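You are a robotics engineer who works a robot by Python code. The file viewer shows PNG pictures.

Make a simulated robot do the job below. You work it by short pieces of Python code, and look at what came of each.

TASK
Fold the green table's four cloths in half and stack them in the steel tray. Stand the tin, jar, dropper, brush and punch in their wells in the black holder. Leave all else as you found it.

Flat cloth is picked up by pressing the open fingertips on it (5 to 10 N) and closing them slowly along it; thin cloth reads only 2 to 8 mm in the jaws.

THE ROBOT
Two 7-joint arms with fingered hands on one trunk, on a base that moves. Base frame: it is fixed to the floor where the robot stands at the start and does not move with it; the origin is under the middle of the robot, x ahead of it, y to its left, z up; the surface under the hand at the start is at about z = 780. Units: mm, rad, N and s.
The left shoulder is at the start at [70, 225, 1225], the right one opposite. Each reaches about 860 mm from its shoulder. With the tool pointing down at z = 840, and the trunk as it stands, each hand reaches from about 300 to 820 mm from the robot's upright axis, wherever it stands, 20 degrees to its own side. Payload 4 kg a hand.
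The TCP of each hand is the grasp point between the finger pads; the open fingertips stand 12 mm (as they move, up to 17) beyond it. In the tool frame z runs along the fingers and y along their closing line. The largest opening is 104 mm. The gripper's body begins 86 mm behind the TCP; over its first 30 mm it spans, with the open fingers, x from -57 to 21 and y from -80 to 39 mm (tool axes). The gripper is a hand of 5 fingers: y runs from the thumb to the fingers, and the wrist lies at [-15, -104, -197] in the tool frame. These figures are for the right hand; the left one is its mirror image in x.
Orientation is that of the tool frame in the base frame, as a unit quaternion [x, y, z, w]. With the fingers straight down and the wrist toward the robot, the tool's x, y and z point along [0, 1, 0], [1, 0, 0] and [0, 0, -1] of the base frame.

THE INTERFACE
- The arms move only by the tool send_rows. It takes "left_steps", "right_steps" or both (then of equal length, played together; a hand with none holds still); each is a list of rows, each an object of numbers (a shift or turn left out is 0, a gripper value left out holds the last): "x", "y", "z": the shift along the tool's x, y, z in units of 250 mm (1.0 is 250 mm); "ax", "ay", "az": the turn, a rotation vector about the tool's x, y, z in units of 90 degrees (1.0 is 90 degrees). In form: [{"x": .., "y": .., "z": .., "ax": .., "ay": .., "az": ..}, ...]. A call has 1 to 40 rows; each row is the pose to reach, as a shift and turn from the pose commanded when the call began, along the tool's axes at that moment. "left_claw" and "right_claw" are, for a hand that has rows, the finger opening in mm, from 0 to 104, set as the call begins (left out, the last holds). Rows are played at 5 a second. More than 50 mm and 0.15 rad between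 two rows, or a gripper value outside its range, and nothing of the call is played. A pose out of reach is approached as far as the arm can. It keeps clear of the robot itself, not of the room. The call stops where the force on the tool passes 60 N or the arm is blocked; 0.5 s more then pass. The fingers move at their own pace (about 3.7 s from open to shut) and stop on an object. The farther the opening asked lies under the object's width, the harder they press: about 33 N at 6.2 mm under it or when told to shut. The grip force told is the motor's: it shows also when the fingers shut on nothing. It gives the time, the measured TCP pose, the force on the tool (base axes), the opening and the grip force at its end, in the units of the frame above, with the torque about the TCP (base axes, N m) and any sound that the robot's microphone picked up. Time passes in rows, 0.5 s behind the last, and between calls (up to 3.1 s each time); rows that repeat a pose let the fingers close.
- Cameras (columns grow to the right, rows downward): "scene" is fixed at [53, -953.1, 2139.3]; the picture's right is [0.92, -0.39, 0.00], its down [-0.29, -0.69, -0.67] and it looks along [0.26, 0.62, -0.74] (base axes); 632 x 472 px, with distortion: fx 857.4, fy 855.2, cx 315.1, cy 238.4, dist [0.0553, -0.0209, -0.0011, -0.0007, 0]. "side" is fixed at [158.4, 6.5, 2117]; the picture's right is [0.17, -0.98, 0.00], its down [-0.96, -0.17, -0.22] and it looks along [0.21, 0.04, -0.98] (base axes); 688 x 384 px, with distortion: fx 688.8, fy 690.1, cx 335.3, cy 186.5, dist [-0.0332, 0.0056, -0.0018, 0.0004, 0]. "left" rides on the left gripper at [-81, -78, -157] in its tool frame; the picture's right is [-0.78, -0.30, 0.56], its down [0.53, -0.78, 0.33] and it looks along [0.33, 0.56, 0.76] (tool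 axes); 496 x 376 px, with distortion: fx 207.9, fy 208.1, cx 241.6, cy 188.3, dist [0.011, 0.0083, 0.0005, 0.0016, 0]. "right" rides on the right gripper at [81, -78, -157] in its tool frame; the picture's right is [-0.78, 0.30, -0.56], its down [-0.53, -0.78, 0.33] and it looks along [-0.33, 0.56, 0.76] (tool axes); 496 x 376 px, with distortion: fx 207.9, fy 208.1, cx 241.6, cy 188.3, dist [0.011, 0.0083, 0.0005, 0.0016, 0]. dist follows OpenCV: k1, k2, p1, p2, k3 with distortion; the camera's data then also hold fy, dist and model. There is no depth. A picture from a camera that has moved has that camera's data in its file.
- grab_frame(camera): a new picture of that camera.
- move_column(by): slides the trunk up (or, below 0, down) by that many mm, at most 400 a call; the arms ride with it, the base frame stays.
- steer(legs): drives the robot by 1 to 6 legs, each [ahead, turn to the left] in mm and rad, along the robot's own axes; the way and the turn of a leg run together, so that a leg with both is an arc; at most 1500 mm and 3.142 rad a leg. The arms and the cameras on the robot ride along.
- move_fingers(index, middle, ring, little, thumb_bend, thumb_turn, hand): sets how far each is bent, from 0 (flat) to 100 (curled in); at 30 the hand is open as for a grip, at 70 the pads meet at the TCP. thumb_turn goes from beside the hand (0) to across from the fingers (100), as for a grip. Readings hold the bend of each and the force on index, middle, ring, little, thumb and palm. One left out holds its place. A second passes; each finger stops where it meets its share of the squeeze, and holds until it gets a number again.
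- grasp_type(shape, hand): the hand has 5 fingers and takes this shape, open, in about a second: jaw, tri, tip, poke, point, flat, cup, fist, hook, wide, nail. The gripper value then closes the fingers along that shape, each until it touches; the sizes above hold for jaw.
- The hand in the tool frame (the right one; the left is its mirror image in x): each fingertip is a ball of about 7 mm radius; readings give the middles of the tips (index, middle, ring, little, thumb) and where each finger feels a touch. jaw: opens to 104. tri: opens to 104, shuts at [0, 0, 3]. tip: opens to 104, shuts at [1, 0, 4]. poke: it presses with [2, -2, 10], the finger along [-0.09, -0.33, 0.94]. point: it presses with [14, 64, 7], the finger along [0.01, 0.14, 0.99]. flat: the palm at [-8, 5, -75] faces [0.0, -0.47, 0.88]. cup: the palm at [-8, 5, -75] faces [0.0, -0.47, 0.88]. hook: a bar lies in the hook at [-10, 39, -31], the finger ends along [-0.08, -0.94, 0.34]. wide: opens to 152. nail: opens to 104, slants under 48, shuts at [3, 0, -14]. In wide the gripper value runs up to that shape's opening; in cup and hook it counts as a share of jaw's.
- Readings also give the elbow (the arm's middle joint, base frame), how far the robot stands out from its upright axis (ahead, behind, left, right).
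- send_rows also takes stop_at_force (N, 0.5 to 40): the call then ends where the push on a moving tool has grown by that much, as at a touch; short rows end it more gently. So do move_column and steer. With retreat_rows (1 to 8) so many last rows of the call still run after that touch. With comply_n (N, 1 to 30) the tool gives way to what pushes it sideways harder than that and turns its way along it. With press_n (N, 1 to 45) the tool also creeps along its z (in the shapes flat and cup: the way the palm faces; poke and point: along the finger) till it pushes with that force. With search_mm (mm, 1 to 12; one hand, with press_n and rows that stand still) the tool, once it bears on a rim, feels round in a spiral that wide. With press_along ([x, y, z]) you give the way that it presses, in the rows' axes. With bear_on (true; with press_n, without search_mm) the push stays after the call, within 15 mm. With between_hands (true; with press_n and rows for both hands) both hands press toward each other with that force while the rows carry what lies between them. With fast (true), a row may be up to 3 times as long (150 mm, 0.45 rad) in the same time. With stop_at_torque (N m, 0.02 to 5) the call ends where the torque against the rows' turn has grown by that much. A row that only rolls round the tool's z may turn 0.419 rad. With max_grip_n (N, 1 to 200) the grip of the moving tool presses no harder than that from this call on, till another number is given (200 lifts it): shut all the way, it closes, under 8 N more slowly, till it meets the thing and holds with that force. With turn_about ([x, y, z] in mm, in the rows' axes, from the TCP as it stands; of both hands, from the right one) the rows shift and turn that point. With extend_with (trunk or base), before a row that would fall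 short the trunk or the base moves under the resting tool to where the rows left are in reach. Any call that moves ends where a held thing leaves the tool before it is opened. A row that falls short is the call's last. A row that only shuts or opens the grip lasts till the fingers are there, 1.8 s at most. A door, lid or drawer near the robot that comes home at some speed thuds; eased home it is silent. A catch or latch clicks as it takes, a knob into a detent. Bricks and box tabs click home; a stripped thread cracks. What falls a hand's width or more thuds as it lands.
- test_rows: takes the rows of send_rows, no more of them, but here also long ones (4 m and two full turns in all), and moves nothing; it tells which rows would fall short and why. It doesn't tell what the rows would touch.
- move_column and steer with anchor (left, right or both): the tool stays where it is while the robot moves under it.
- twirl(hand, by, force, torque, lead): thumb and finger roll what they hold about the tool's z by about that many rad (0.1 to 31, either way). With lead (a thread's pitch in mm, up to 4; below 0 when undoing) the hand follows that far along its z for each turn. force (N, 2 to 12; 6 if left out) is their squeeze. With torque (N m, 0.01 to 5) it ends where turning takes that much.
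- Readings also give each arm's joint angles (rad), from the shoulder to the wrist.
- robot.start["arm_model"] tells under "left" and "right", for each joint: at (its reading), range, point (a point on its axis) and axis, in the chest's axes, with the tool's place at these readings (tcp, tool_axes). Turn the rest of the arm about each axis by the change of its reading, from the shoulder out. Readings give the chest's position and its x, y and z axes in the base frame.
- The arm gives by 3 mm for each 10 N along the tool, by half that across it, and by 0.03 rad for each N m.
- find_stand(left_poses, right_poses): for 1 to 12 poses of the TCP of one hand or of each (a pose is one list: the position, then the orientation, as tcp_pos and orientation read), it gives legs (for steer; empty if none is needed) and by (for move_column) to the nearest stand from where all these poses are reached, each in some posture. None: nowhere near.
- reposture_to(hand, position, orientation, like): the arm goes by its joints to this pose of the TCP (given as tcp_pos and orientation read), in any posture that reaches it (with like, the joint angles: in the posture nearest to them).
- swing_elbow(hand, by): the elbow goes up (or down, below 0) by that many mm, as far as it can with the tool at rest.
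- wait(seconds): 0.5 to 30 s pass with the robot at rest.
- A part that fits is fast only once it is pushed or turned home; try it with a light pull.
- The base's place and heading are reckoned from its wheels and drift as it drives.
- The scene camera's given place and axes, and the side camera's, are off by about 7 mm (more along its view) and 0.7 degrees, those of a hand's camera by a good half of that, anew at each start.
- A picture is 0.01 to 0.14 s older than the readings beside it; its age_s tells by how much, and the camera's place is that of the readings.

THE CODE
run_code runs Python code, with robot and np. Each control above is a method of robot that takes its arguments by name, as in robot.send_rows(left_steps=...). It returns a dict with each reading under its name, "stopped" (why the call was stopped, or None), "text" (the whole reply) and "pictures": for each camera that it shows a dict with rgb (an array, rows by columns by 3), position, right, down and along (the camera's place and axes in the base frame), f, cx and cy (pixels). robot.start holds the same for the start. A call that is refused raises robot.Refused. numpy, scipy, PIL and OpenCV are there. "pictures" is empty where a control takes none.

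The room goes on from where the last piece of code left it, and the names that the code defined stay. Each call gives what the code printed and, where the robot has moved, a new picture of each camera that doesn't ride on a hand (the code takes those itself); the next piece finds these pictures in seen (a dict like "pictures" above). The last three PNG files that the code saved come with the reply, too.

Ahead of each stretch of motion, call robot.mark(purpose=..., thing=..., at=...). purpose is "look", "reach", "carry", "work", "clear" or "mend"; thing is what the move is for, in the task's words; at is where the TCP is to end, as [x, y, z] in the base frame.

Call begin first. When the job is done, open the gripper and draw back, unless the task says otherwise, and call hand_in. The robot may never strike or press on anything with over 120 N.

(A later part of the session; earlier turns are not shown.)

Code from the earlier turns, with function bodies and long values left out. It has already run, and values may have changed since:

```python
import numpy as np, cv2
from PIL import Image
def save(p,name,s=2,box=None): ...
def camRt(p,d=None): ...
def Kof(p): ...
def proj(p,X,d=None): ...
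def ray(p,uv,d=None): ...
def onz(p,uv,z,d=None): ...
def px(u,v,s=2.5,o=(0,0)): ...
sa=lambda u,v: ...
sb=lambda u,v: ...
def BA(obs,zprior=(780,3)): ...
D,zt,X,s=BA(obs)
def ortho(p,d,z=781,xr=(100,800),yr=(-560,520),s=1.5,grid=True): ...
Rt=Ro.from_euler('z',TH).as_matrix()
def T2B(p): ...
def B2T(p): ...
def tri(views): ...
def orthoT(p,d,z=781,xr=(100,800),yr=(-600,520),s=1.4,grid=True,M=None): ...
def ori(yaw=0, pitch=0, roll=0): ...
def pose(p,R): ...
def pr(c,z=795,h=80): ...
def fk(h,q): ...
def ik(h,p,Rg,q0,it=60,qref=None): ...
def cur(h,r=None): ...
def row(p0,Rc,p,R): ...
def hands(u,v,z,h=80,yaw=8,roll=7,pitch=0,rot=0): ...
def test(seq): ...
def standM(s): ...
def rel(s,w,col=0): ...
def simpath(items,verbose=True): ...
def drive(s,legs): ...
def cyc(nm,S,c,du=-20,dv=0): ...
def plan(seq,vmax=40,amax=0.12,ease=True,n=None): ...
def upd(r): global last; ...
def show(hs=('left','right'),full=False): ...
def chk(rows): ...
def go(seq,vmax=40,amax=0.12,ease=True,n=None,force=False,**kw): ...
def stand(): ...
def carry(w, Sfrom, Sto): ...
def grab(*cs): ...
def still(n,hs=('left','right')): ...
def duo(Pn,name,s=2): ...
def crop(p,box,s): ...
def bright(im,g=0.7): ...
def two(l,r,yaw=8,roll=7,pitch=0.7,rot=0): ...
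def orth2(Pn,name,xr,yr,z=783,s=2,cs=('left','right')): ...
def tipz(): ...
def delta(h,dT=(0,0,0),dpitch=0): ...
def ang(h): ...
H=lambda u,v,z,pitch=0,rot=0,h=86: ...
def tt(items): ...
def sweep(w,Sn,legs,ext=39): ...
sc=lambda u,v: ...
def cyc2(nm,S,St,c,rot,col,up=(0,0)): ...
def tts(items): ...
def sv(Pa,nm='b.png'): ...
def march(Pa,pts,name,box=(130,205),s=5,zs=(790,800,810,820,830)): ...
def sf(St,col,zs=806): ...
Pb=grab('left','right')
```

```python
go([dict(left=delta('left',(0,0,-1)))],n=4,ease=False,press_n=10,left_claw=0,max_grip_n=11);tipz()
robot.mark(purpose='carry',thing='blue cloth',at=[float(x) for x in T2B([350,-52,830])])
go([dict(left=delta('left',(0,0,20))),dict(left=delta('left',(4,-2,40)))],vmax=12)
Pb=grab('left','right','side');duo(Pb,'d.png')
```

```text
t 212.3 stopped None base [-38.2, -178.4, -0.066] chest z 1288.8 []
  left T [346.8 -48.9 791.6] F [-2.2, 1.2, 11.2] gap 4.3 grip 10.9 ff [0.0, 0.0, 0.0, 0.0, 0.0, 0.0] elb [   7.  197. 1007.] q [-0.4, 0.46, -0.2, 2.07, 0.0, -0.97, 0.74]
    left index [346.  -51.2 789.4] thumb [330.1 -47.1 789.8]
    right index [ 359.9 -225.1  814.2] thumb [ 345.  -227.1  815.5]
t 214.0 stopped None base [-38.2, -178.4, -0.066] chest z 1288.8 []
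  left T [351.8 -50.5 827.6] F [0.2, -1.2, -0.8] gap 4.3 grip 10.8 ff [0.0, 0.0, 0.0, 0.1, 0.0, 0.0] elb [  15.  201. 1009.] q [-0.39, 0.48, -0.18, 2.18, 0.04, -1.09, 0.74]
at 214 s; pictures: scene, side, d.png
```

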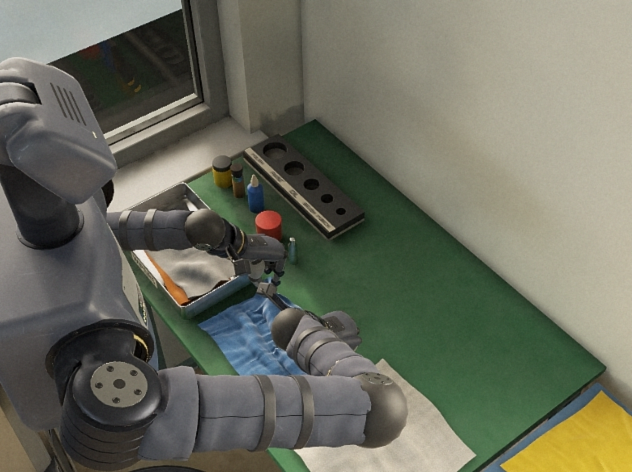

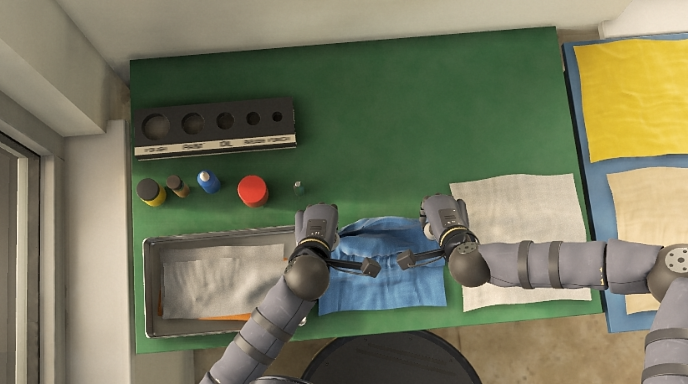

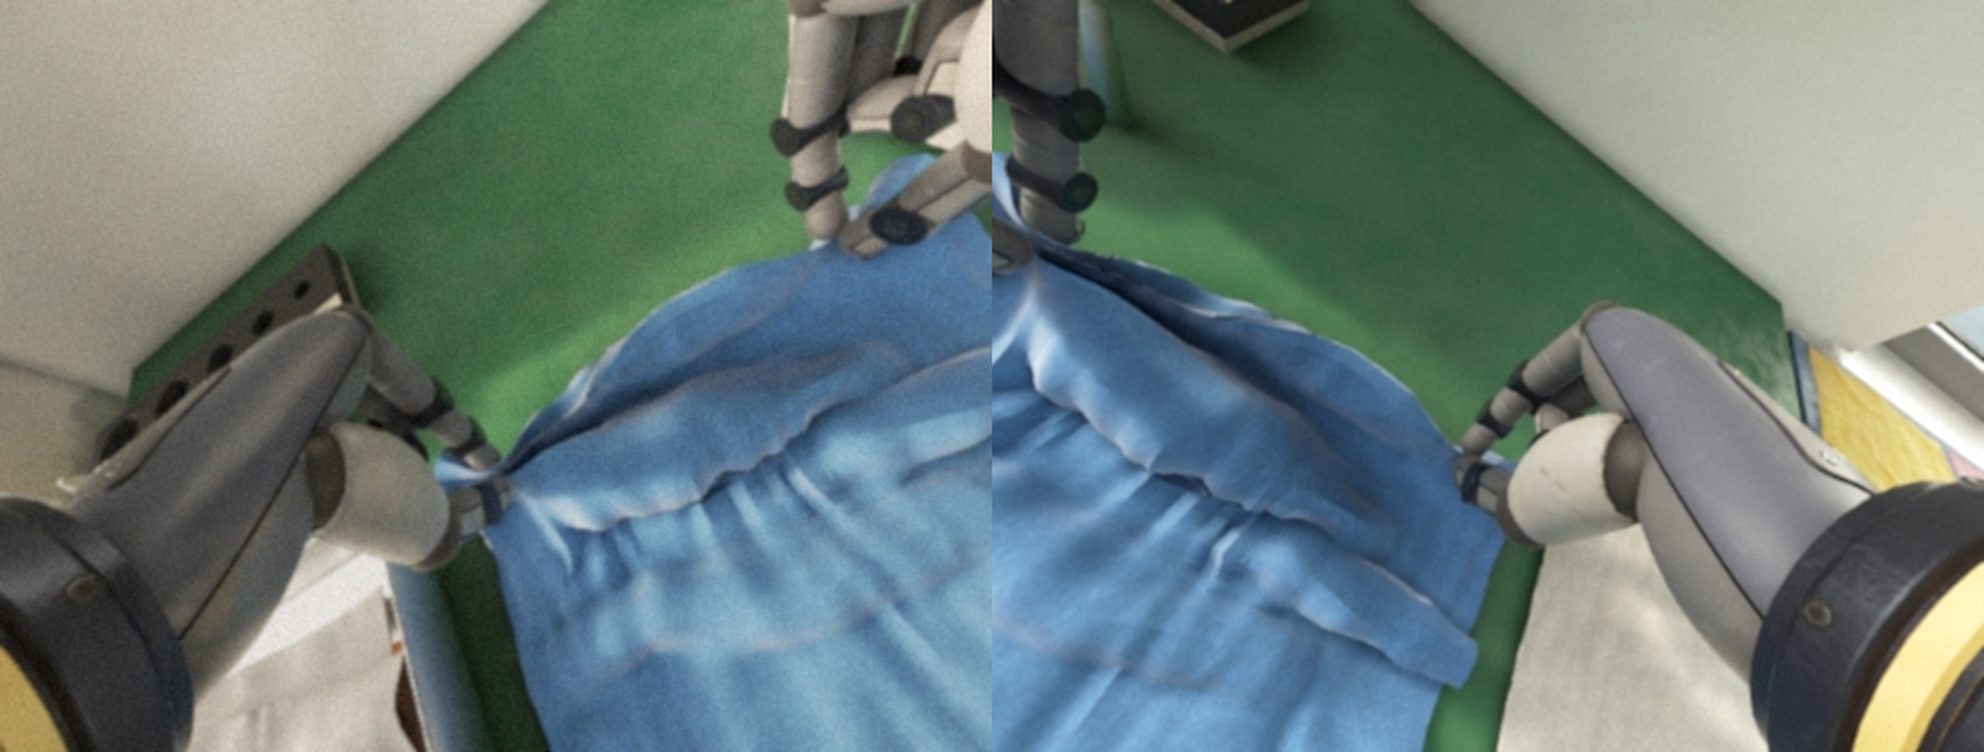

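```python
S=stand();St=(S[0],S[1],27);hh=88
w=carry(H(330,172,1060,h=hh),S,St)
robot.mark(purpose='carry',thing='blue cloth',at=[float(x) for x in T2B([330,172,1060])])
go([H(352,-138,880,h=hh,rot=-2),H(355,-140,970,h=hh,rot=-5),H(385,-165,1035,h=hh,rot=-20),w],vmax=32,amax=0.10)
Pb=grab('left','right','scene');duo(Pb,'d.png');save(Pb['scene'],'a.png')
```

```text
t 217.9 stopped None base [-38.2, -178.4, -0.066] chest z 1288.5 []
  left T [ 507.5 -164.9 1059.9] F [-0.1, -0.1, 0.4] gap 4.3 grip 10.8 ff [0.1, 0.1, 0.1, 0.0, 0.0, 0.1] elb [ 289.  118. 1072.] q [0.66, 0.52, -0.31, 1.83, 0.9, -1.59, 0.07]
  right T [ 380.9 -286.8 1059.9] F [-0.2, -0.7, -1.9] gap 8.9 grip 9.8 ff [0.0, 0.0, 0.0, 0.0, 0.0, 0.0] elb [ 204. -542. 1313.] q [1.66, 0.19, -1.76, 1.92, -2.14, 1.65, -0.93]
at 218 s; pictures: scene, side, d.png, a.png
```

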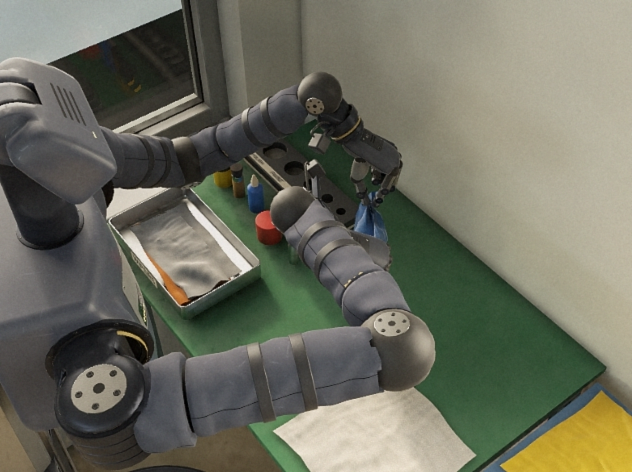

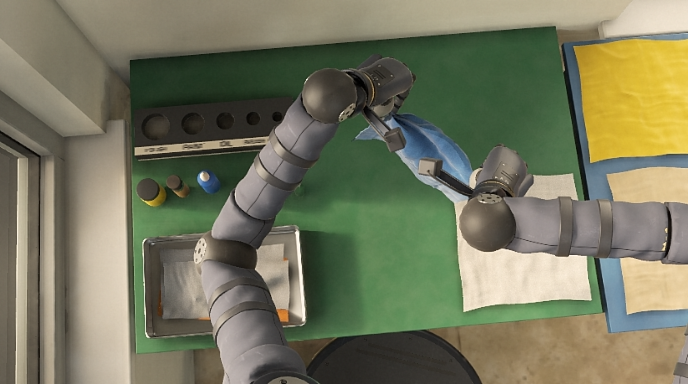

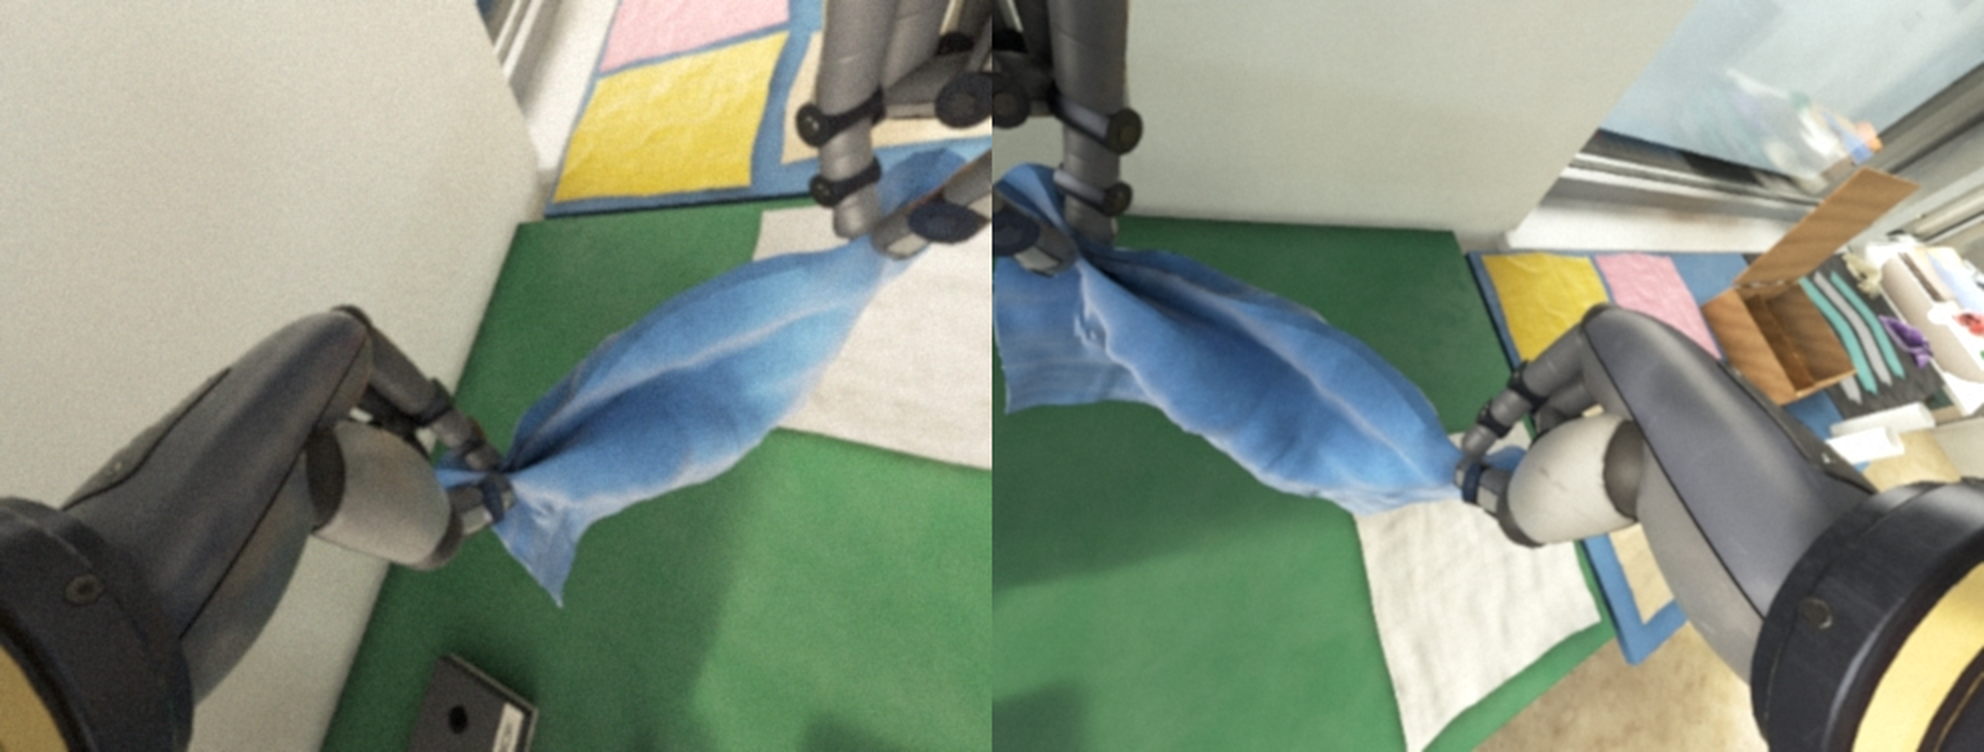

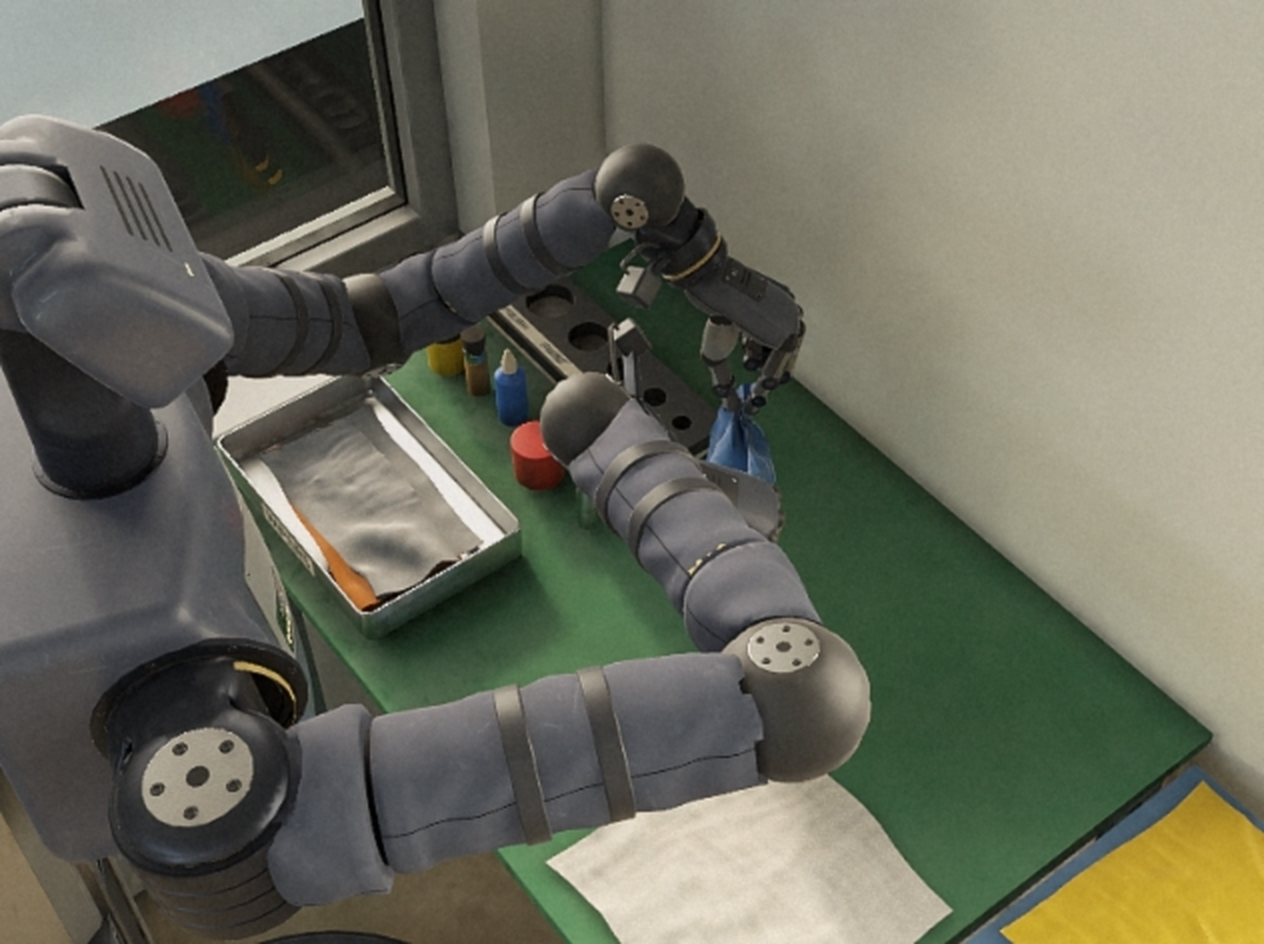

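```python
Pb=grab('left','right','scene','side')
X_=tri([(Pb['left'],(561/2-.25,604/2-.25),D['left']),(Pb['right'],((1006-992)/2-.25,412/2-.25),D['right'])]);print(X_, B2T(X_[0] if isinstance(X_,tuple) else X_))
Image.fromarray(np.hstack([crop(Pb['left'],(200,80,496,320),3),crop(Pb['right'],(0,60,296,300),3)])).save('d.png')
save(Pb['side'],'b.png',7,(340,80,510,230))
```

```text
(array([508.2,  33.4, 910. ]), [[0.3, 0.6], [0.7, -0.6]]) [499.5 -99.8 910. ]
at 218 s; pictures: d.png, b.png
```

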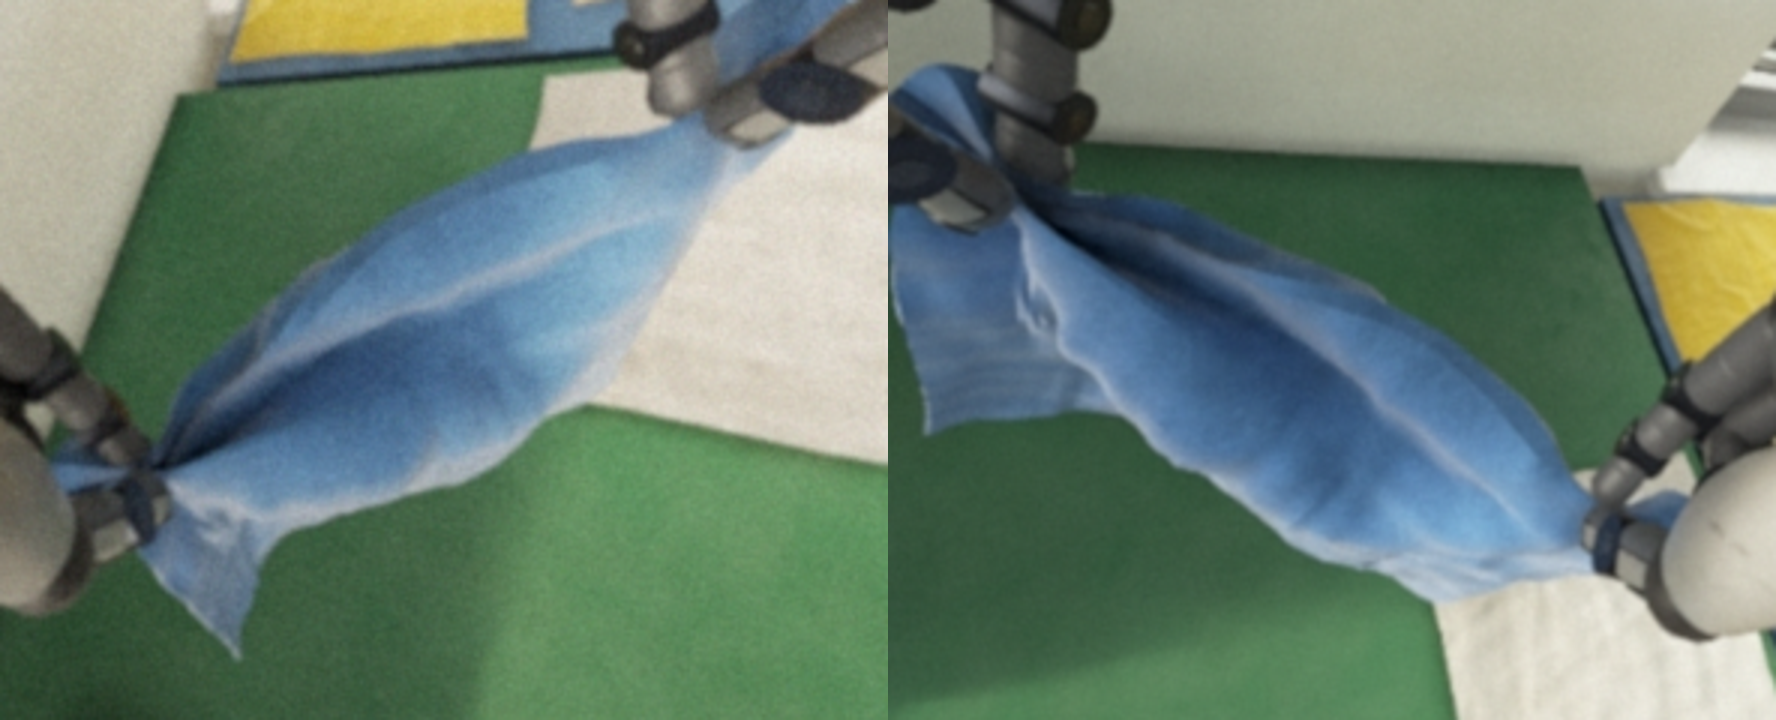

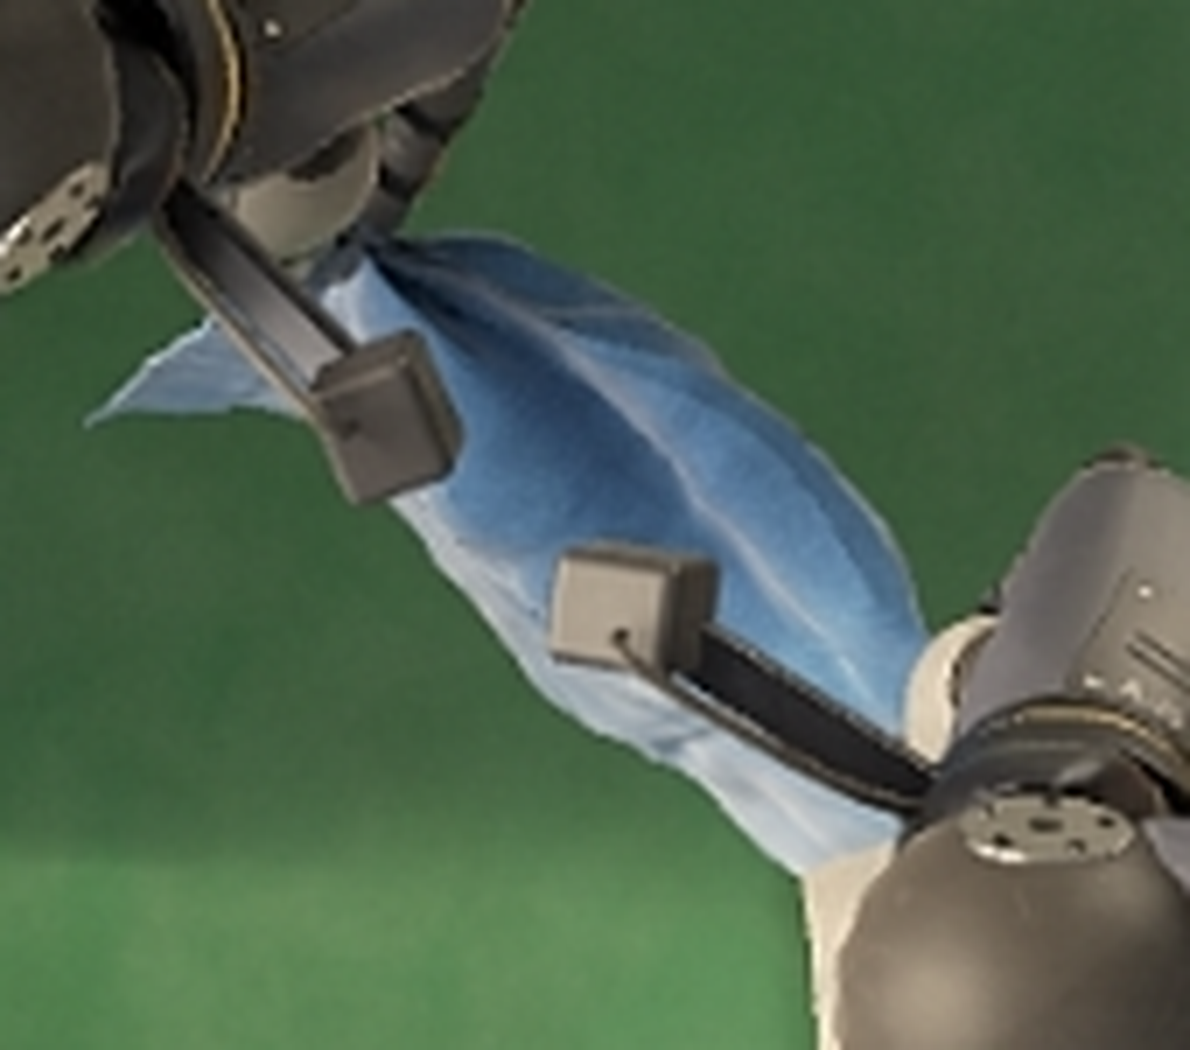

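```python
r=upd(robot.steer(legs=[[0,float(np.radians(26.5-stand()[2]))]]));show();print(stand())
Pa=grab('left','right','scene','side');duo(Pa,'d.png');save(Pa['scene'],'a.png',6,(110,90,300,270));save(Pa['side'],'b.png',4,(100,150,380,360))
```

```text
t 221.2 stopped None base [-39.7, -173.1, 0.744] chest z 1288.5 []
  left T [ 325.8  267.3 1060.1] F [0.0, 0.1, 1.6] gap 4.0 grip 10.9 ff [0.0, 0.0, 0.0, 0.0, 0.0, 0.1] elb [ -30.  302. 1072.] q [0.66, 0.52, -0.31, 1.83, 0.9, -1.59, 0.07]
  right T [ 328.5   91.8 1059.8] F [0.0, 0.7, 0.1] gap 8.9 grip 9.9 ff [0.0, 0.1, 0.1, 0.0, 0.0, 0.0] elb [ 391. -212. 1313.] q [1.66, 0.19, -1.76, 1.92, -2.15, 1.65, -0.93]
(np.float64(-83.28574466429382), np.float64(-156.85402365165535), np.float64(27.578059957733245))
at 222 s; pictures: scene, side, d.png, a.png, b.png
```

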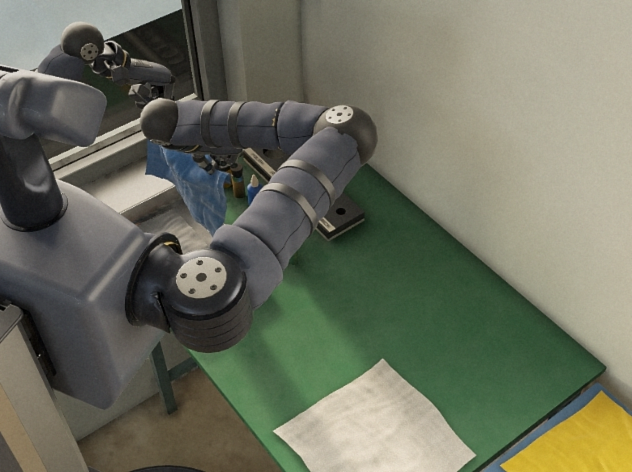

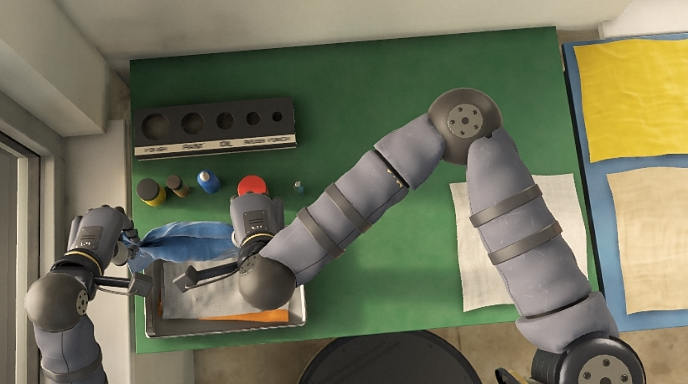

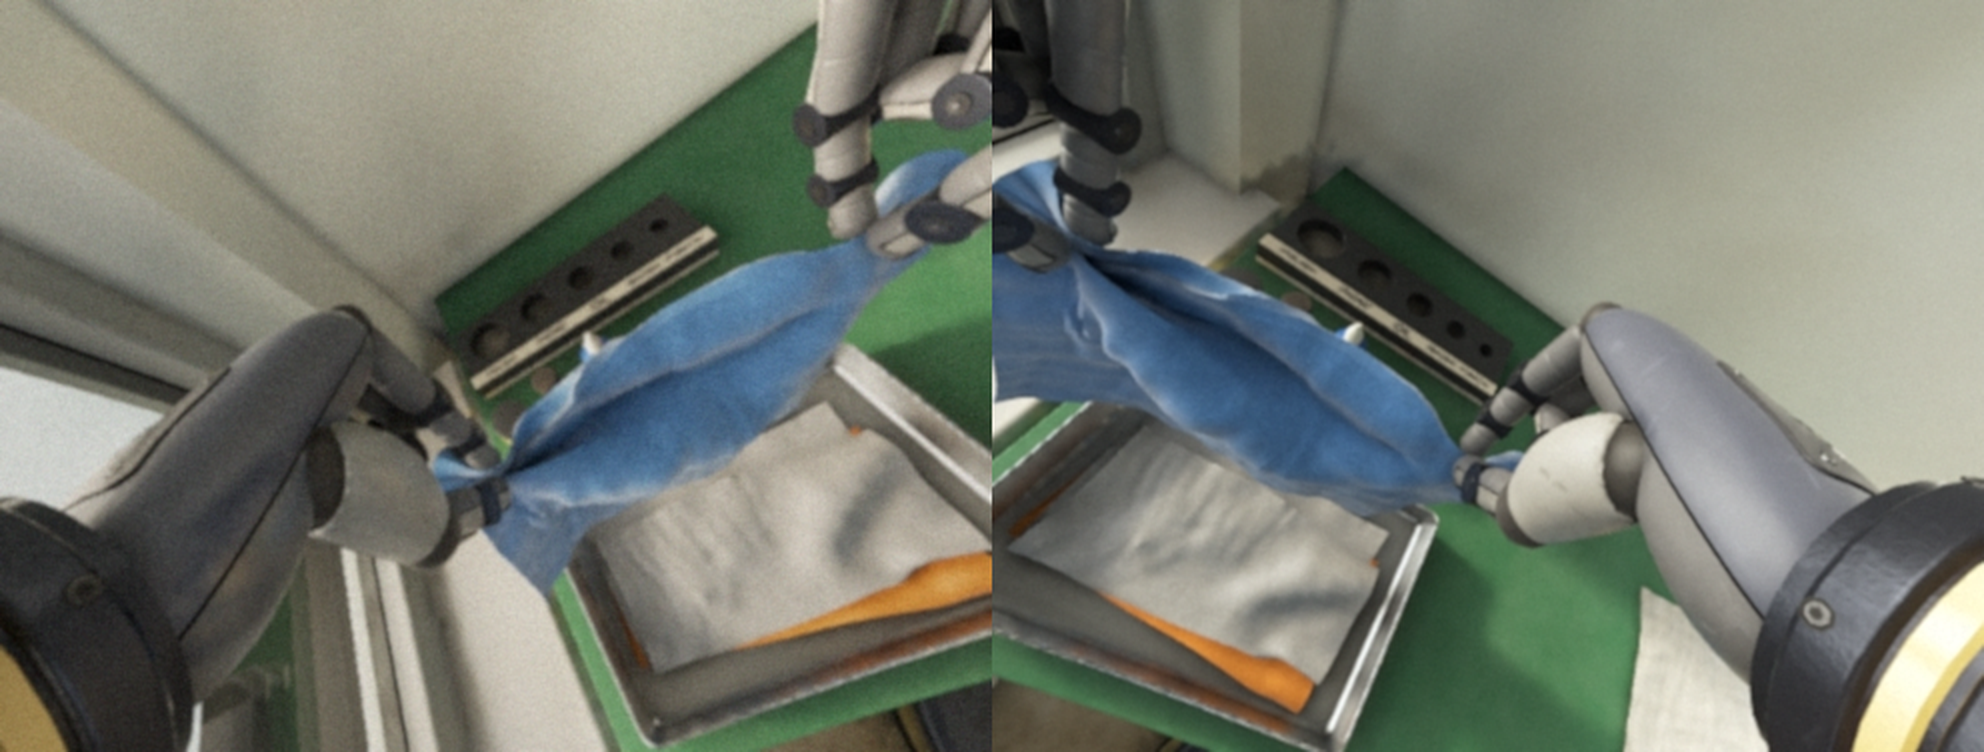

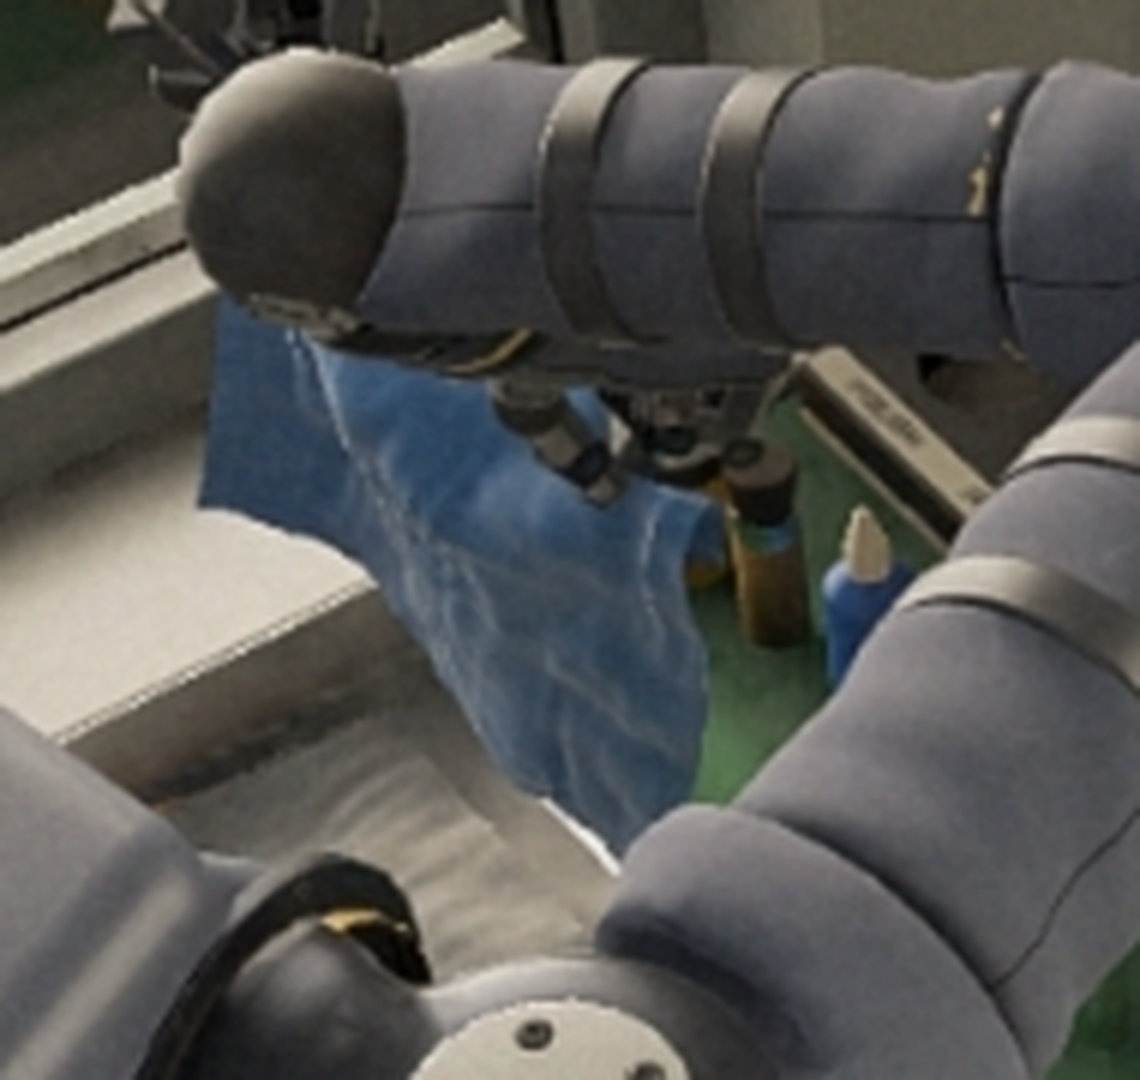

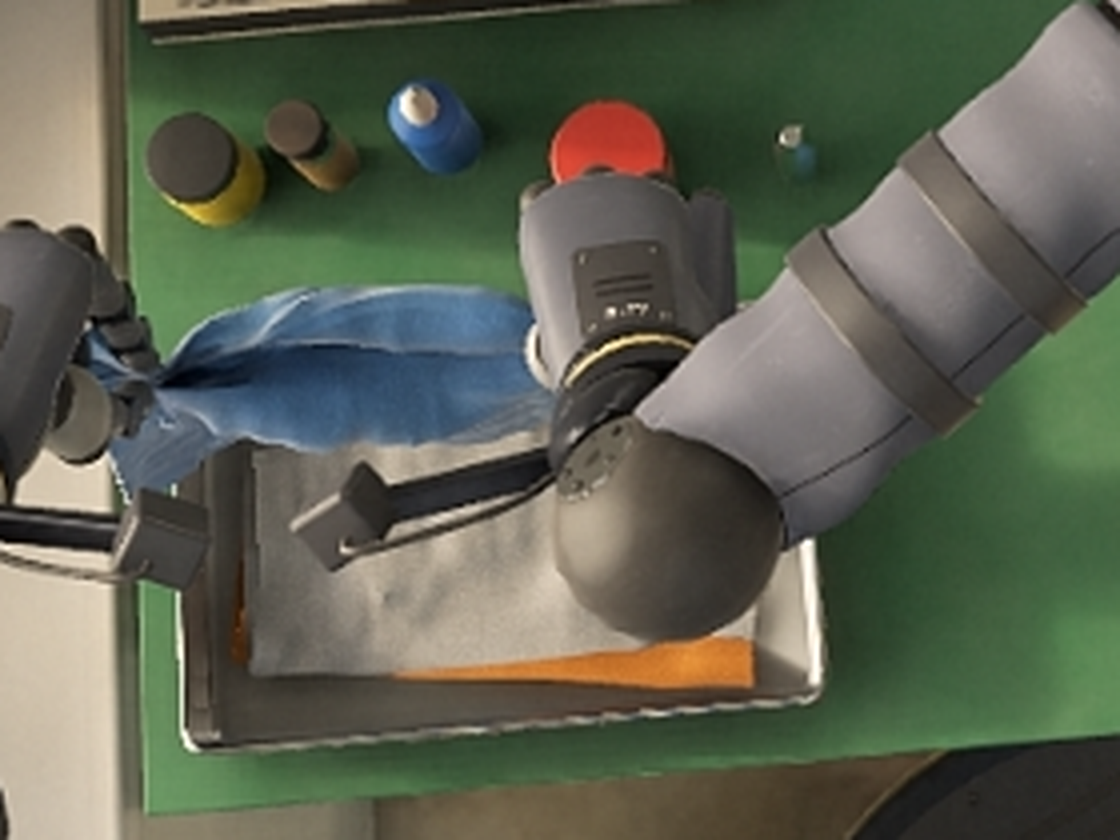

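```python
Pa=grab('left','right','scene','side')
X_=tri([(Pa['left'],(548/2-.25,597/2-.25),D['left']),(Pa['scene'],(110+199/6-.4,90+505/6-.4),D['scene'])]);print(X_[1], B2T(X_[0]))
def onu(p,uv,u,d):
    t,v=ray(p,uv,d);t=B2T(t);v=Rt.T@v[0];return (t+v*(u-t[0])/v[0]).round()
for q in [(375,578),(440,680),(500,775),(540,795),(615,858),(700,795),(705,650),(720,510)]:
    print(q,[onu(Pa['scene'],(110+q[0]/6,90+q[1]/6),u,D['scene']).tolist() for u in (315,330,345)])
Image.fromarray(np.hstack([crop(Pa['left'],(200,80,496,320),3),crop(Pa['right'],(0,60,296,300),3)])).save('d.png')
orth2(Pa,'o.png',(160,420),(-10,350),z=818,s=2.5)
```

```text
[[-0.0, -0.2], [-0.1, 0.0]] [284.  320.5 890.1]
(375, 578) [[315.0, 252.0, 888.0], [330.0, 287.0, 851.0], [345.0, 322.0, 815.0]]
(440, 680) [[315.0, 214.0, 868.0], [330.0, 248.0, 831.0], [345.0, 281.0, 794.0]]
(500, 775) [[315.0, 180.0, 850.0], [330.0, 212.0, 812.0], [345.0, 245.0, 775.0]]
(540, 795) [[315.0, 151.0, 864.0], [330.0, 183.0, 827.0], [345.0, 214.0, 790.0]]
(615, 858) [[315.0, 102.0, 876.0], [330.0, 132.0, 839.0], [345.0, 163.0, 802.0]]
(700, 795) [[315.0, 37.0, 962.0], [330.0, 66.0, 928.0], [345.0, 94.0, 894.0]]
(705, 650) [[315.0, 22.0, 1040.0], [330.0, 50.0, 1007.0], [345.0, 78.0, 975.0]]
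(720, 510) [[315.0, 3.0, 1113.0], [330.0, 30.0, 1083.0], [345.0, 57.0, 1053.0]]
at 224 s; pictures: d.png, o.png
```

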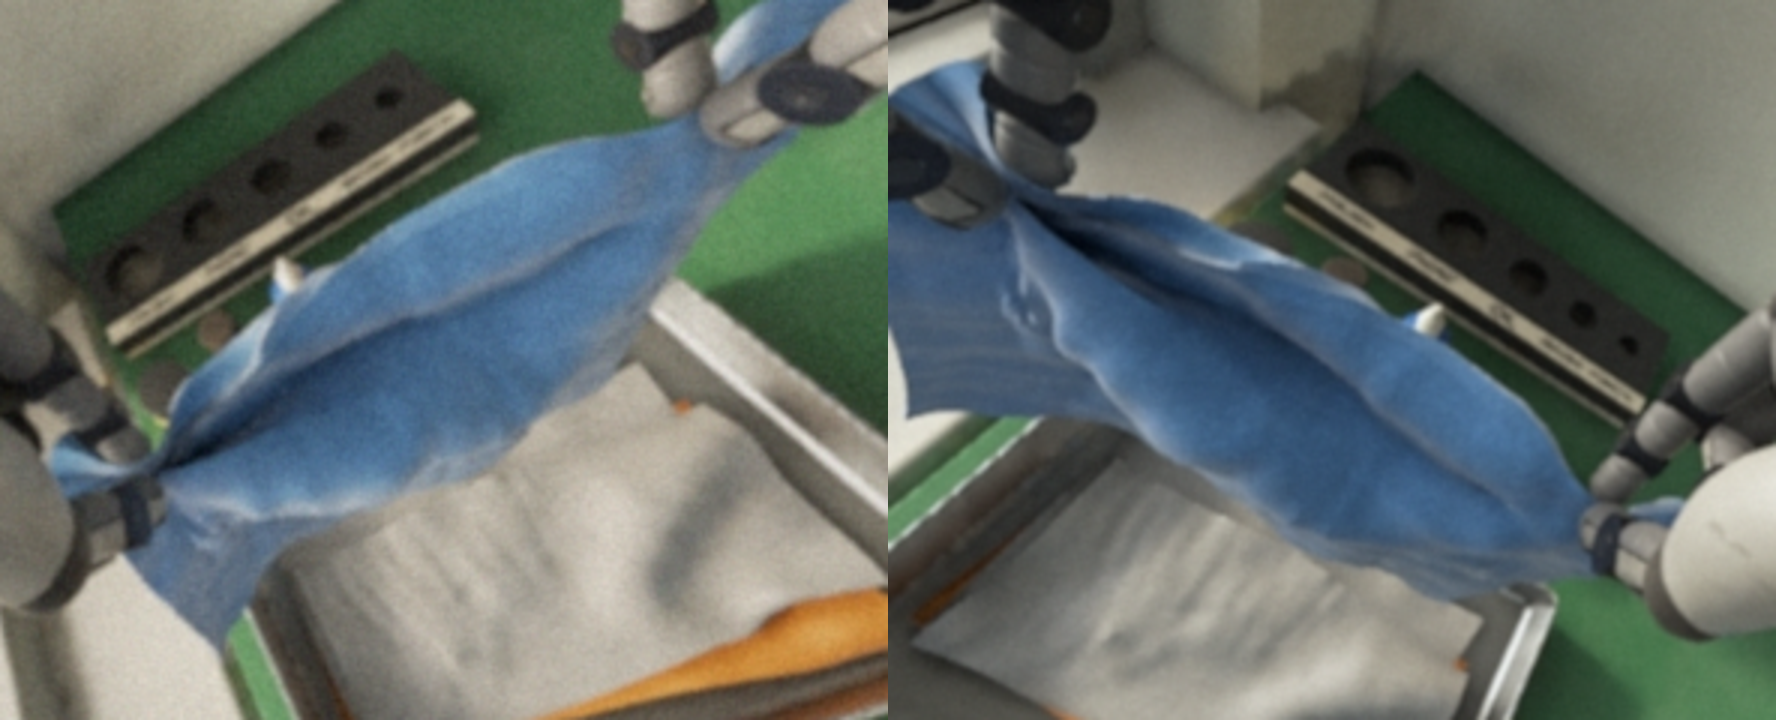

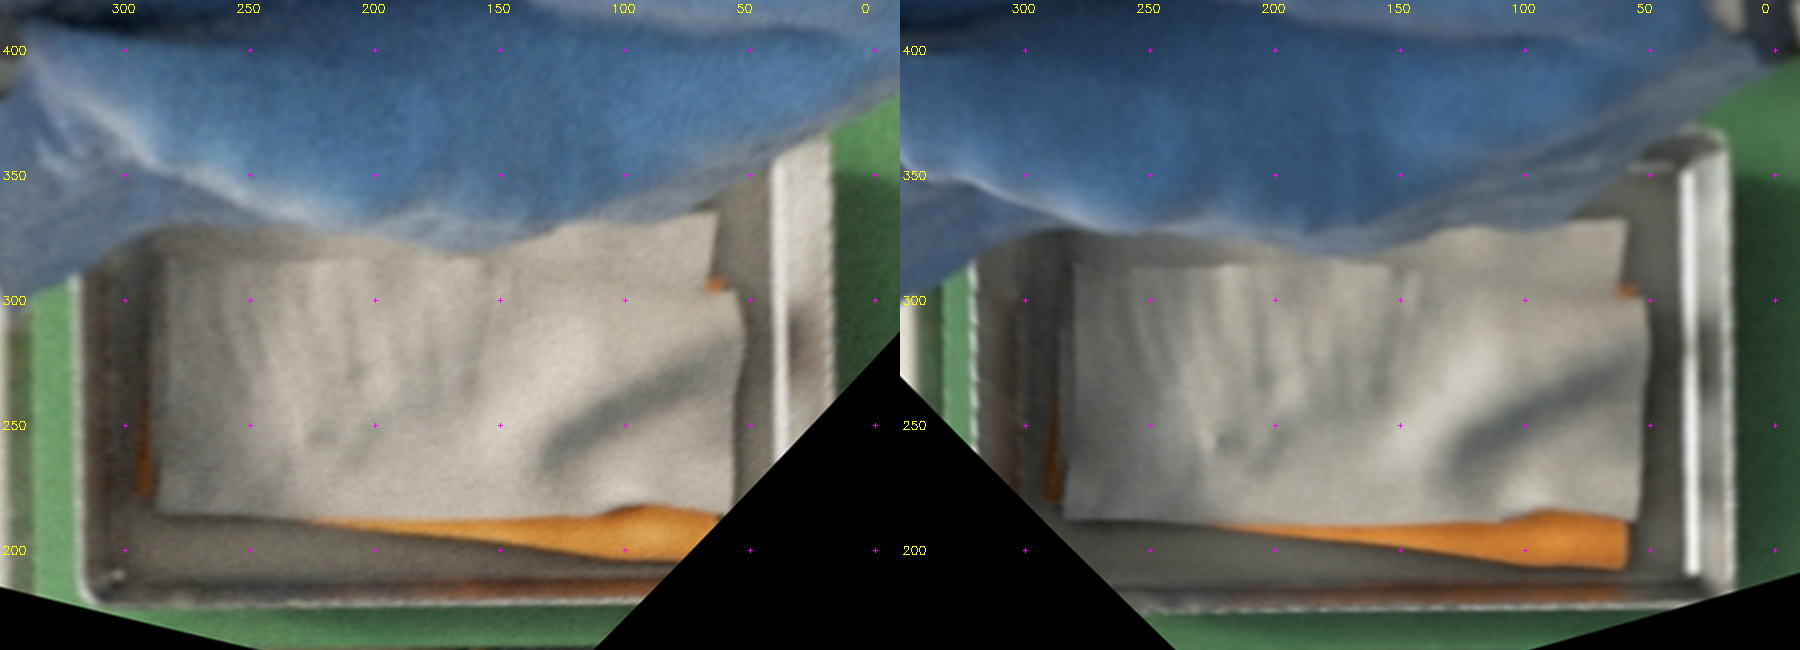

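```python
def H2(u,v,z,dz=0,rot=0,pitch=0,h=None):
    w=H(u,v,z,pitch=pitch,rot=rot,h=h or hh)
    return dict(left=(w['left'][0]+[0,0,dz/2],w['left'][1]),right=(w['right'][0]-[0,0,dz/2],w['right'][1]))
robot.mark(purpose='work',thing='blue cloth',at=[float(x) for x in T2B([290,163,915])])
go([H2(385,165,1050,-8,-6),H2(407,162,1020,-12,-8),H2(406,162,982,-14,-8),H2(360,162,962,-14,-4),H2(315,162,935,-14,-1)],vmax=22,amax=0.09)
Pa=grab('left','right','scene','side');duo(Pa,'d.png');save(Pa['scene'],'a.png',6,(110,120,300,290));save(Pa['side'],'b.png',4,(100,150,380,360))
```

```text
t 227.4 stopped None base [-39.7, -173.1, 0.744] chest z 1288.5 []
  left T [316.9 249.2 928.3] F [0.0, 0.8, 0.5] gap 4.0 grip 11.1 ff [0.0, 0.1, 0.0, 0.0, 0.0, 0.0] elb [ -80.  272. 1029.] q [0.41, 0.51, -0.37, 1.75, 0.83, -1.29, -0.07]
  right T [313.6  73.3 942.4] F [-0.4, -0.7, 0.2] gap 8.9 grip 10.1 ff [0.0, 0.0, 0.0, 0.0, 0.0, 0.1] elb [ 385. -203. 1243.] q [1.46, 0.15, -1.95, 1.88, -2.37, 1.59, -0.76]
at 228 s; pictures: scene, side, d.png, a.png, b.png
```

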